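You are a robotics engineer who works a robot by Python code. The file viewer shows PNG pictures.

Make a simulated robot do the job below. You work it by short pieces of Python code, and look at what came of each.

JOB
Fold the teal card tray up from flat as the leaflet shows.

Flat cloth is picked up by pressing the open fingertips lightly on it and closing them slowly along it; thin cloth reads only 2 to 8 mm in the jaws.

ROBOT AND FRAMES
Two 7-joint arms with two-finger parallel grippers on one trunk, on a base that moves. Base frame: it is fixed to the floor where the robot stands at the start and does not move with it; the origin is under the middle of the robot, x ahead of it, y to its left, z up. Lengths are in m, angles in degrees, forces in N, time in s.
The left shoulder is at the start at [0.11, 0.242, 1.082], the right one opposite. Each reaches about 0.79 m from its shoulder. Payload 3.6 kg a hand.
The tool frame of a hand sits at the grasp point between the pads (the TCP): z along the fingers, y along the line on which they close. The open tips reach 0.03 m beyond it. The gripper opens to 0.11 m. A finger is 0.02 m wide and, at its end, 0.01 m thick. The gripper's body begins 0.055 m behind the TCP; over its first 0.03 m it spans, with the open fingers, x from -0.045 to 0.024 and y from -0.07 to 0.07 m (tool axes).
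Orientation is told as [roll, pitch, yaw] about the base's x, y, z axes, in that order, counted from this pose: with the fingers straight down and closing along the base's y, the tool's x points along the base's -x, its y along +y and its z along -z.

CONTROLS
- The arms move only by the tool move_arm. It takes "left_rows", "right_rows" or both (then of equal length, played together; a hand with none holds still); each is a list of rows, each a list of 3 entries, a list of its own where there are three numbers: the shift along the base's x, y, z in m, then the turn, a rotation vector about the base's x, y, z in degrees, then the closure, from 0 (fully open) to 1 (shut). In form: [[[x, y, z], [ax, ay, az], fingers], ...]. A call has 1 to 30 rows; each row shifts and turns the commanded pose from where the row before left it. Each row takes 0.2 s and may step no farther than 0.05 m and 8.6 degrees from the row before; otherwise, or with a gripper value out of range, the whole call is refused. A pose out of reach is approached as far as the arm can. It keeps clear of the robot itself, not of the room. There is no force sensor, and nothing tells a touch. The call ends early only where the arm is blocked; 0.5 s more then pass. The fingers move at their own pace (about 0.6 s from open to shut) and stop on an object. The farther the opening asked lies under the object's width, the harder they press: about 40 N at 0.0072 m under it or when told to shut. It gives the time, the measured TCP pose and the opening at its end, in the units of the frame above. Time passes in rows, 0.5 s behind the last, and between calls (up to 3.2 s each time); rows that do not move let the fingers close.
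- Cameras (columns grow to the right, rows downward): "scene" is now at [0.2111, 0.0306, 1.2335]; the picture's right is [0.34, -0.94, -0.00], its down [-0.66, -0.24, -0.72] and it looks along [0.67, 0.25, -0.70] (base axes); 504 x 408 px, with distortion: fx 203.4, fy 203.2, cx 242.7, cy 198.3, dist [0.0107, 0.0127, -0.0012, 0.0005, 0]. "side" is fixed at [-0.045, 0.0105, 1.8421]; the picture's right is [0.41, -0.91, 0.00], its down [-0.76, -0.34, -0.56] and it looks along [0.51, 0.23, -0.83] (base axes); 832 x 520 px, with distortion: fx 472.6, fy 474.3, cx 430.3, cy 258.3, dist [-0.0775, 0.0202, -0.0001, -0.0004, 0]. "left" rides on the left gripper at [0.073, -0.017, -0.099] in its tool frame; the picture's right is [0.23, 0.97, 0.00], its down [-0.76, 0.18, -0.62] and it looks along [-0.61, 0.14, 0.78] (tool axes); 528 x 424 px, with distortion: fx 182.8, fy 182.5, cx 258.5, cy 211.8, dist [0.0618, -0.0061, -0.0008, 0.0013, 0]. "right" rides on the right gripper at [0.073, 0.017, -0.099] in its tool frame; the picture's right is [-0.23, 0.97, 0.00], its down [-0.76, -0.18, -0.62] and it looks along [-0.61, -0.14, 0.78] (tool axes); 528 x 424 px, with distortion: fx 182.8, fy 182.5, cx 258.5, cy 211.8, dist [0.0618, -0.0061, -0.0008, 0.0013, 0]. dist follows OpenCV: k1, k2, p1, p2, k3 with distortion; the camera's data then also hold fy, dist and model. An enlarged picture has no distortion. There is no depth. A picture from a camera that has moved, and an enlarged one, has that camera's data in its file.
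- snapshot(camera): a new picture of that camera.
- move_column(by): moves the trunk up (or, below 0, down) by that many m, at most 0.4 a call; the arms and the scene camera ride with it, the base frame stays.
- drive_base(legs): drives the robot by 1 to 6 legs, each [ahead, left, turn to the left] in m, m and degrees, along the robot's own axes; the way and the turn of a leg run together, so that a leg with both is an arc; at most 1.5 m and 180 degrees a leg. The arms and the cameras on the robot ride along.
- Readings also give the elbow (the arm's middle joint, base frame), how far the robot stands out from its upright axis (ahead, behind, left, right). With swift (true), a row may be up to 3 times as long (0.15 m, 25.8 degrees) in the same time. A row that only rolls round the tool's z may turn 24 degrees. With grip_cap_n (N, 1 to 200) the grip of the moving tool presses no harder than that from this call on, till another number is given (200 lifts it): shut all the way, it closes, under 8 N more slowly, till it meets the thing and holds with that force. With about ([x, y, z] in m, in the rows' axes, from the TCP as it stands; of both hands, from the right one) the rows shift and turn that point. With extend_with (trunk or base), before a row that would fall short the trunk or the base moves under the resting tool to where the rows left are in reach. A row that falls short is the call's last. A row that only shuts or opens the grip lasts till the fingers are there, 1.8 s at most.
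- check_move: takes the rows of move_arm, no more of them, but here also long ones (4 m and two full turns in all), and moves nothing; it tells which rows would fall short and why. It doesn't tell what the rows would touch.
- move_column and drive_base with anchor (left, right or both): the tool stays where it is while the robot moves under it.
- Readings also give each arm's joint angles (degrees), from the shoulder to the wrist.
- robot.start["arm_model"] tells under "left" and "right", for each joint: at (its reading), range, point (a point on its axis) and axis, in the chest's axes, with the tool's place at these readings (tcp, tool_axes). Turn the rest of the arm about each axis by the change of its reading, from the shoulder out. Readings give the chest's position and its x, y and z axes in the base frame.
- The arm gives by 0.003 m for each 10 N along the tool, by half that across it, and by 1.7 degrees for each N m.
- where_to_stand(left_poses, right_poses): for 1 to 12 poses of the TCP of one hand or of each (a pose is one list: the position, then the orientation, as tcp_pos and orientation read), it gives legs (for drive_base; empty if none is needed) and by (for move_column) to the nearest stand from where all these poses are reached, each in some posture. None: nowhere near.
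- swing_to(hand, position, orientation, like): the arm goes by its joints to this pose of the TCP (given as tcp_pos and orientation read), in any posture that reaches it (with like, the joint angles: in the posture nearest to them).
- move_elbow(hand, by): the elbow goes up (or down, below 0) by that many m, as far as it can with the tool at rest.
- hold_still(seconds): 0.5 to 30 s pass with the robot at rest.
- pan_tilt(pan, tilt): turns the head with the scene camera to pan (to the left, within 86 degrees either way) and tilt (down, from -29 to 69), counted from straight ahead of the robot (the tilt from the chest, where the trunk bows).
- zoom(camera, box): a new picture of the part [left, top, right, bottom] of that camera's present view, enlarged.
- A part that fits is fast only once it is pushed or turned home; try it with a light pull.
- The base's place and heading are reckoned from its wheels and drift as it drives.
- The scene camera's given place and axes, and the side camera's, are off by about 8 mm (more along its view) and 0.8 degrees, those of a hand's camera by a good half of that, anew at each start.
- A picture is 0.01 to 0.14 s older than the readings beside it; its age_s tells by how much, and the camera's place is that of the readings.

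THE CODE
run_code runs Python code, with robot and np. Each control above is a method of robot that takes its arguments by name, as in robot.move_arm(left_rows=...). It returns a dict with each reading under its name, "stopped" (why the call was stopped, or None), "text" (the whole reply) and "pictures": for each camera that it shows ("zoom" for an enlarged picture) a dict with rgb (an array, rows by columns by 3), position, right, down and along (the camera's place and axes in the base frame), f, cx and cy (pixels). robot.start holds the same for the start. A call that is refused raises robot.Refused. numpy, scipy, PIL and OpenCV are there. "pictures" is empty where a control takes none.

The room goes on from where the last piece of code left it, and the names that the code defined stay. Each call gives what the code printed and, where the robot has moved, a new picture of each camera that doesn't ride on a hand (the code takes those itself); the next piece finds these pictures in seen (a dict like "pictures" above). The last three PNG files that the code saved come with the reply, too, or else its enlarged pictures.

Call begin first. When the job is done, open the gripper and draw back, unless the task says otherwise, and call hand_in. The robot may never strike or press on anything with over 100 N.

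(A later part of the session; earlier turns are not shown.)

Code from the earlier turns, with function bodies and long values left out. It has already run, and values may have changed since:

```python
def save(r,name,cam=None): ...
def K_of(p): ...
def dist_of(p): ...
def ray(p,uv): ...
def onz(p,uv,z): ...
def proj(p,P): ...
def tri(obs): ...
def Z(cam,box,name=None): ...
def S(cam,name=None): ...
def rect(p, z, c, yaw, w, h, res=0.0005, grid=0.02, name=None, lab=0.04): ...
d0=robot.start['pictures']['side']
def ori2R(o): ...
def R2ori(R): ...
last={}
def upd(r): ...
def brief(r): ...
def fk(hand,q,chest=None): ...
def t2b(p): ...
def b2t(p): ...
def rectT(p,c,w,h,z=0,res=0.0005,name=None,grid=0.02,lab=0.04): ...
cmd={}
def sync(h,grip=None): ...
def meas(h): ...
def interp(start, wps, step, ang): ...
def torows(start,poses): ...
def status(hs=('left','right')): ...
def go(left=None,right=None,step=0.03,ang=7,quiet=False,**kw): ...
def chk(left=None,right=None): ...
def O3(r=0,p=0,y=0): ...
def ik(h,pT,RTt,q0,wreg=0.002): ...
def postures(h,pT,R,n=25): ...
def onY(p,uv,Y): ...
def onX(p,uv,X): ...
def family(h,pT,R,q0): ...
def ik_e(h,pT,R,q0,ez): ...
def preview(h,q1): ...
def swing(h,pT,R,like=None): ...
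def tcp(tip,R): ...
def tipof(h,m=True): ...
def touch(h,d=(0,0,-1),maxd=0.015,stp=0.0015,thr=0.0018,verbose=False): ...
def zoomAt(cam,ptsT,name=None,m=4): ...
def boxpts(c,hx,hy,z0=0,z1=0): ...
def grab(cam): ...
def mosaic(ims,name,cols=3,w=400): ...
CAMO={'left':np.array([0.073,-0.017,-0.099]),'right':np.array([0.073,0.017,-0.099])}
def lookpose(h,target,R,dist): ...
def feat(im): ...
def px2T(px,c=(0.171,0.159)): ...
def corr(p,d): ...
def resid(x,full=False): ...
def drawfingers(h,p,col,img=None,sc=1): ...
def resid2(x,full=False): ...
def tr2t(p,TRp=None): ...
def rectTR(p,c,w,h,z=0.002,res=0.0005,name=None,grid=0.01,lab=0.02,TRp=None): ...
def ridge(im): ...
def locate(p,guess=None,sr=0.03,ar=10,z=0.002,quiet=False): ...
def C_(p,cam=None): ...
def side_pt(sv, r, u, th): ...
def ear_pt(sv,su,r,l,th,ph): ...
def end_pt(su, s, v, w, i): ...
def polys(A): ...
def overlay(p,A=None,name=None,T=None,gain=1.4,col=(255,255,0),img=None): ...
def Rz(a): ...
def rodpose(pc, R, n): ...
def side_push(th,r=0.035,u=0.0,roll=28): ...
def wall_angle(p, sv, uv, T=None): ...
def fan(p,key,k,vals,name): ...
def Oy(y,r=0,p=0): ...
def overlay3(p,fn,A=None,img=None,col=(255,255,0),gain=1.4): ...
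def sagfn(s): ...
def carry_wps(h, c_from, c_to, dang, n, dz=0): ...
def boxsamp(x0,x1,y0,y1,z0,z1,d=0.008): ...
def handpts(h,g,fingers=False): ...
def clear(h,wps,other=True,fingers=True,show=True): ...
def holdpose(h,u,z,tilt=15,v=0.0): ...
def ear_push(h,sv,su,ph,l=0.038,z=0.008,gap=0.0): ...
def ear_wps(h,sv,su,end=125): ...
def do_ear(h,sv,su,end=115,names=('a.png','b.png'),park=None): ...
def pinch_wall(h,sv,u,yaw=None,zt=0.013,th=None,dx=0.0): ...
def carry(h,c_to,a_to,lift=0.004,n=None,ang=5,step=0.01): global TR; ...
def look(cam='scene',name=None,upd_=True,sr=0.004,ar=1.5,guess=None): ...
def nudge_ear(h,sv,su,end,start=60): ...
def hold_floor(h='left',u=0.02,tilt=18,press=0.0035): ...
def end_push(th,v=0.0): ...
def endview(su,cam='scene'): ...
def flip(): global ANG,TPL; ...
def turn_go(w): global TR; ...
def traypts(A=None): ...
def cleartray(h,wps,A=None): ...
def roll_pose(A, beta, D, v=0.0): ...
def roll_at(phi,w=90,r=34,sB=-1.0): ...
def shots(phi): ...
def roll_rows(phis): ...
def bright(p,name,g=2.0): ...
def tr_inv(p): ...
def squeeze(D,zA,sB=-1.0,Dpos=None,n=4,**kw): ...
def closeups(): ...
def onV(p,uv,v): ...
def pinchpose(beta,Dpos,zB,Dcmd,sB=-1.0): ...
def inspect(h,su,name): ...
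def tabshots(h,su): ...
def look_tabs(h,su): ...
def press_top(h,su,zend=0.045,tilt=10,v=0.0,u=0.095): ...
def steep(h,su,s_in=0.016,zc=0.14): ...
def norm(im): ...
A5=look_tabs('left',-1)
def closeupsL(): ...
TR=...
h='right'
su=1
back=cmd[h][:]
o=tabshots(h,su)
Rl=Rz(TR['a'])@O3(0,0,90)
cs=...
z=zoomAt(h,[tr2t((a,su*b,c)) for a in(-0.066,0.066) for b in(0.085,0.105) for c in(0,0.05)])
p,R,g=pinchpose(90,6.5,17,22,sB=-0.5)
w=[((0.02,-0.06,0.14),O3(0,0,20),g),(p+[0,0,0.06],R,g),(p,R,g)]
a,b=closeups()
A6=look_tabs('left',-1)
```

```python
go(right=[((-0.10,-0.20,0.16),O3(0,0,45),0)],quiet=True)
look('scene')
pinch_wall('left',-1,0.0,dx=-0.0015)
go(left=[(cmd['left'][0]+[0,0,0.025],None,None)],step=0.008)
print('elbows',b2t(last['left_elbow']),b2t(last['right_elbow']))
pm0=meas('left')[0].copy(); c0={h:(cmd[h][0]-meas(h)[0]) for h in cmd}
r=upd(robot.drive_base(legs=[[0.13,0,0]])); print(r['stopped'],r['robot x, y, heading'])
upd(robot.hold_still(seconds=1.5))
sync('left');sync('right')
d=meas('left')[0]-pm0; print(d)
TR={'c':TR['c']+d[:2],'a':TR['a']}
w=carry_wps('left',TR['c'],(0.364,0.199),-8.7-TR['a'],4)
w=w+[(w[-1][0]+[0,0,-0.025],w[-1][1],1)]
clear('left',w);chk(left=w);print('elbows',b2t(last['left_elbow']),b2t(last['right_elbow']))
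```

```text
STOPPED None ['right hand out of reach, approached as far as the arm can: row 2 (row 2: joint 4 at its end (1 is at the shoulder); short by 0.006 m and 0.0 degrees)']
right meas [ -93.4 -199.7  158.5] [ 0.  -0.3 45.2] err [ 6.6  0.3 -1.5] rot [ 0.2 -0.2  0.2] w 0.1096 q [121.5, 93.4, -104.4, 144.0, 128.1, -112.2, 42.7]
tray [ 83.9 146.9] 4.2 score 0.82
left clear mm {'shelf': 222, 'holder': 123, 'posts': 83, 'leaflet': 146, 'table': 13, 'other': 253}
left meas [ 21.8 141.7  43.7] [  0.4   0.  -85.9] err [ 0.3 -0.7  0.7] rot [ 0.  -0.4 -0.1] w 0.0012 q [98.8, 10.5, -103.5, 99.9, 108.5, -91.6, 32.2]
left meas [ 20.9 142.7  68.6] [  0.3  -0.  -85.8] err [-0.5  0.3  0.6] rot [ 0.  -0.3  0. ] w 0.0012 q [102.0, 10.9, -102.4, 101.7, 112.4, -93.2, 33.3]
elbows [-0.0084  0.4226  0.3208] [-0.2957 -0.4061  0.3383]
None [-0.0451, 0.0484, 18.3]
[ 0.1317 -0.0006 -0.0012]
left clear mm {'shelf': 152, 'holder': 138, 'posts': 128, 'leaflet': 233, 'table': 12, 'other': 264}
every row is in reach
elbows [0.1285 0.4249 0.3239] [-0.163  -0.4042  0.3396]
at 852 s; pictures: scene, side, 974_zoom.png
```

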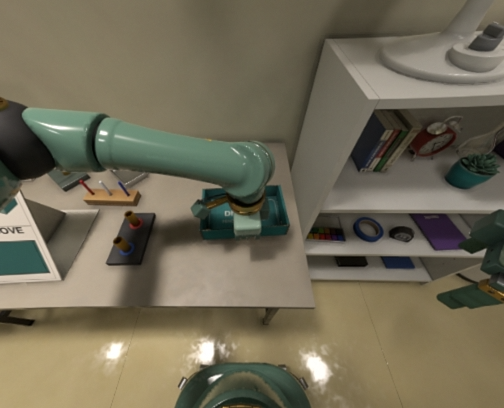

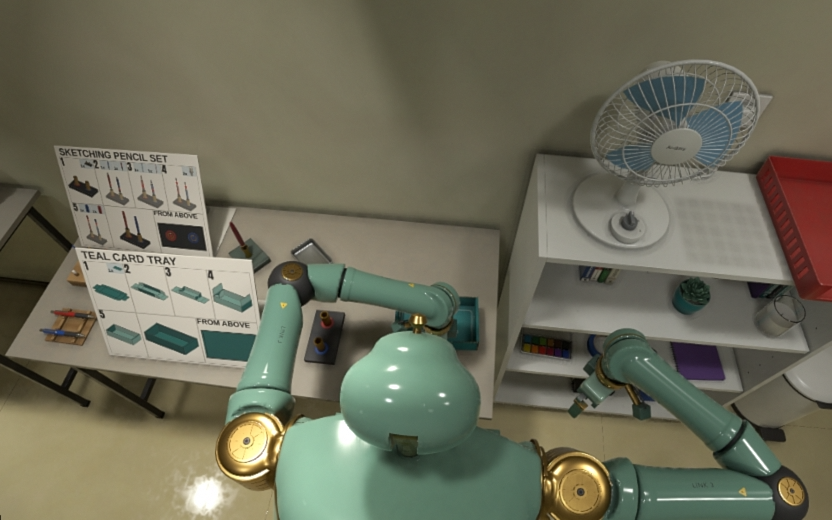

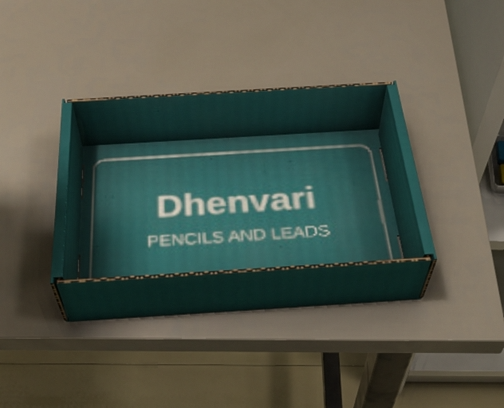

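```python
ok=go(left=w[:-1],step=0.015)
print('elbow',b2t(last['left_elbow']))
if ok:
    upd(robot.hold_still(seconds=1))
    dz=0.0437-meas('left')[0][2]
    go(left=[(cmd['left'][0]+[0,0,dz],None,1)],step=0.005)
    upd(robot.hold_still(seconds=0.7))
    go(left=[(None,None,0.78),(None,None,None,4)])
    go(left=[(cmd['left'][0]+[0,0,0.08],None,None)],step=0.015,quiet=True)
    go(left=[((0.20,0.24,0.17),O3(0,0,-80),0),((0.10,0.28,0.20),O3(0,0,-70),0)],step=0.02)
    print('elbow',b2t(last['left_elbow']))
    TR={'c':np.array([0.364,0.199]),'a':-8.7}
    upd(robot.hold_still(seconds=10))
    zz=look('scene',sr=0.008,ar=3);bright(zz,'a.png',1.7)
    zz=look('side',upd_=False);overlay(zz,name='b.png')
```

```text
left meas [301.7 209.2  66.5] [  0.2  -0.1 -98.6] err [ 0.   0.3 -0.9] rot [-0.1  0.1  0.1] w 0.0012 q [97.2, 13.1, -94.3, 70.9, 115.0, -98.3, -10.5]
elbow [0.1234 0.4367 0.3005]
left meas [301.2 208.4  44.8] [  0.3   0.  -98.6] err [-0.5 -0.5  0.3] rot [0.  0.  0.1] w 0.0012 q [94.7, 12.5, -94.5, 69.3, 112.1, -96.2, -12.0]
left meas [301.1 208.3  44.8] [  0.3   0.  -98.6] err [-0.6 -0.7  0.3] rot [0.  0.  0.1] w 0.024 q [94.7, 12.5, -94.5, 69.3, 112.1, -96.2, -12.0]
left meas [100.2 280.3 201.1] [ -0.1  -0.1 -70.1] err [0.2 0.3 1.1] rot [-0.1  0.1 -0.1] w 0.1099 q [124.1, 39.0, -100.3, 130.1, 133.1, -98.4, 48.3]
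elbow [0.0598 0.5695 0.4234]
tray [360.7 200. ] -8.7 score 0.76
tray [359.  199.8] -8.7 score 0.81
at 874 s; pictures: scene, side, a.png, b.png
```

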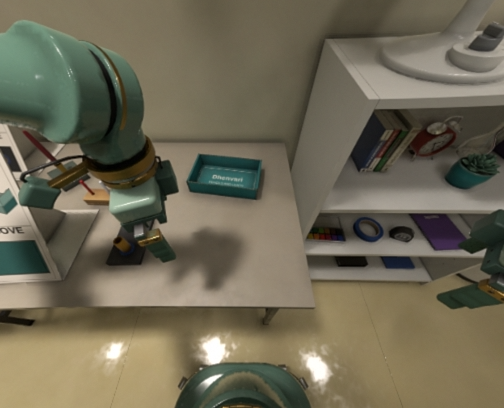

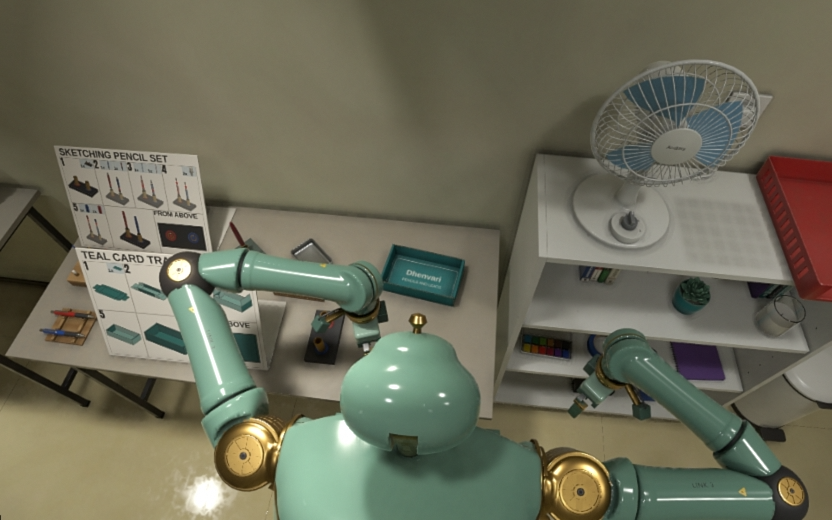

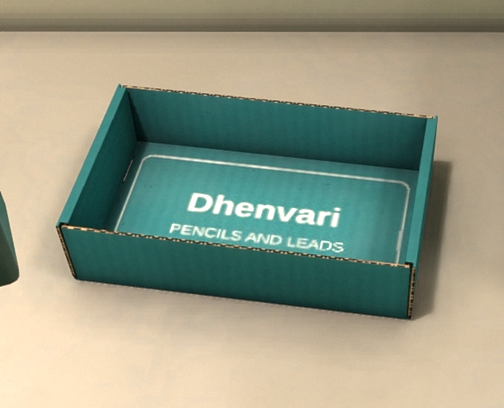

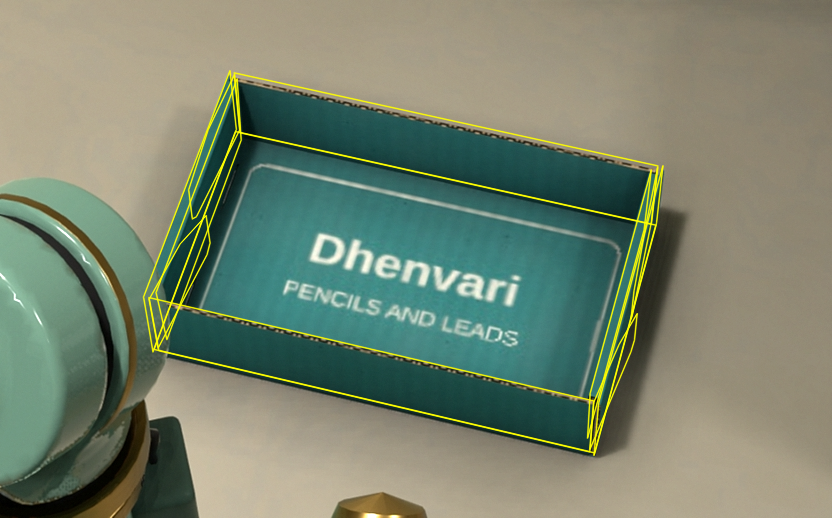

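```python
go(left=[((0.03,0.36,0.27),O3(0,0,-40),0)],step=0.02)
upd(robot.hold_still(seconds=20))
s1=S('side'); 
mosaic([d0['rgb'][130:430,0:560],s1['rgb'][130:430,0:560]],'a.png',cols=1,w=840)
zz=look('scene');bright(zz,'b.png',1.7)
s2=S('scene','c.png')
```

```text
left meas [ 29.6 360.2 271.5] [ -0.2   0.1 -40.1] err [-0.4  0.2  1.5] rot [-0.1  0.2 -0.1] w 0.1099 q [147.2, 57.9, -104.5, 143.1, 153.9, -104.2, 73.3]
tray [360.7 200. ] -8.7 score 0.76
at 895 s; pictures: scene, side, a.png, b.png, c.png
```

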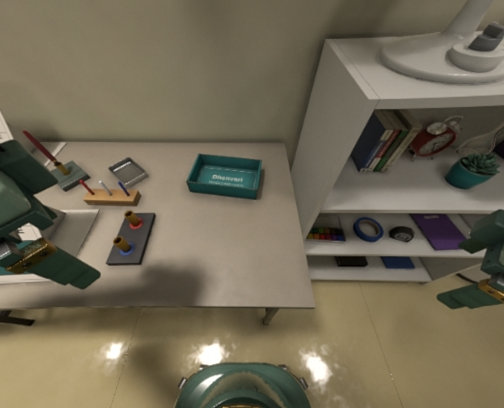

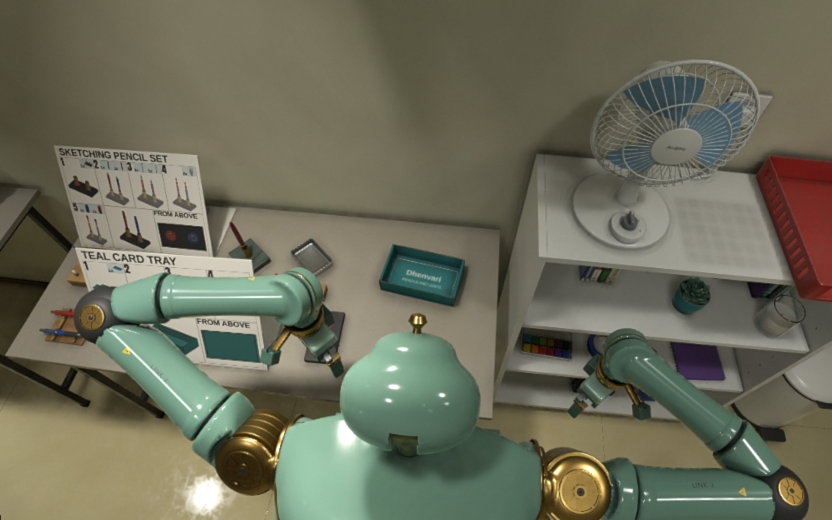

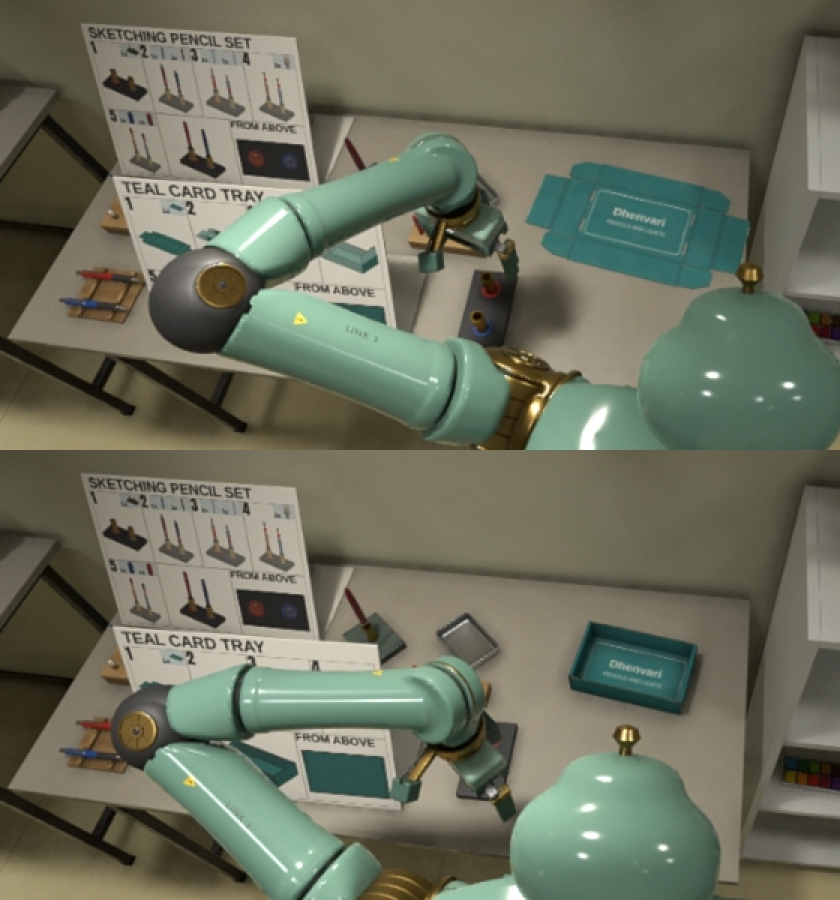

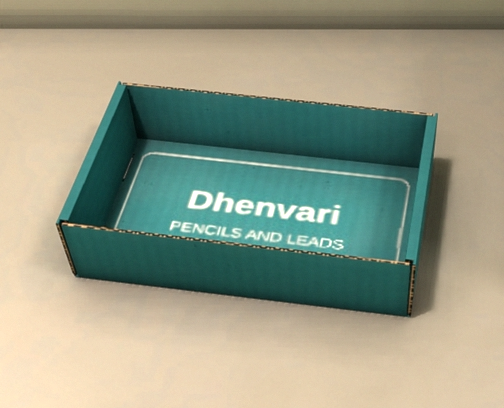

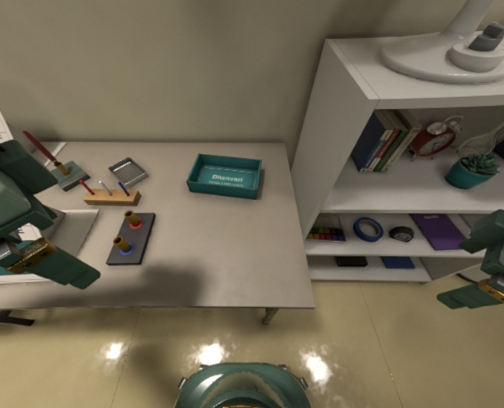

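Request:
hand_in()

```text
Handed in.
```

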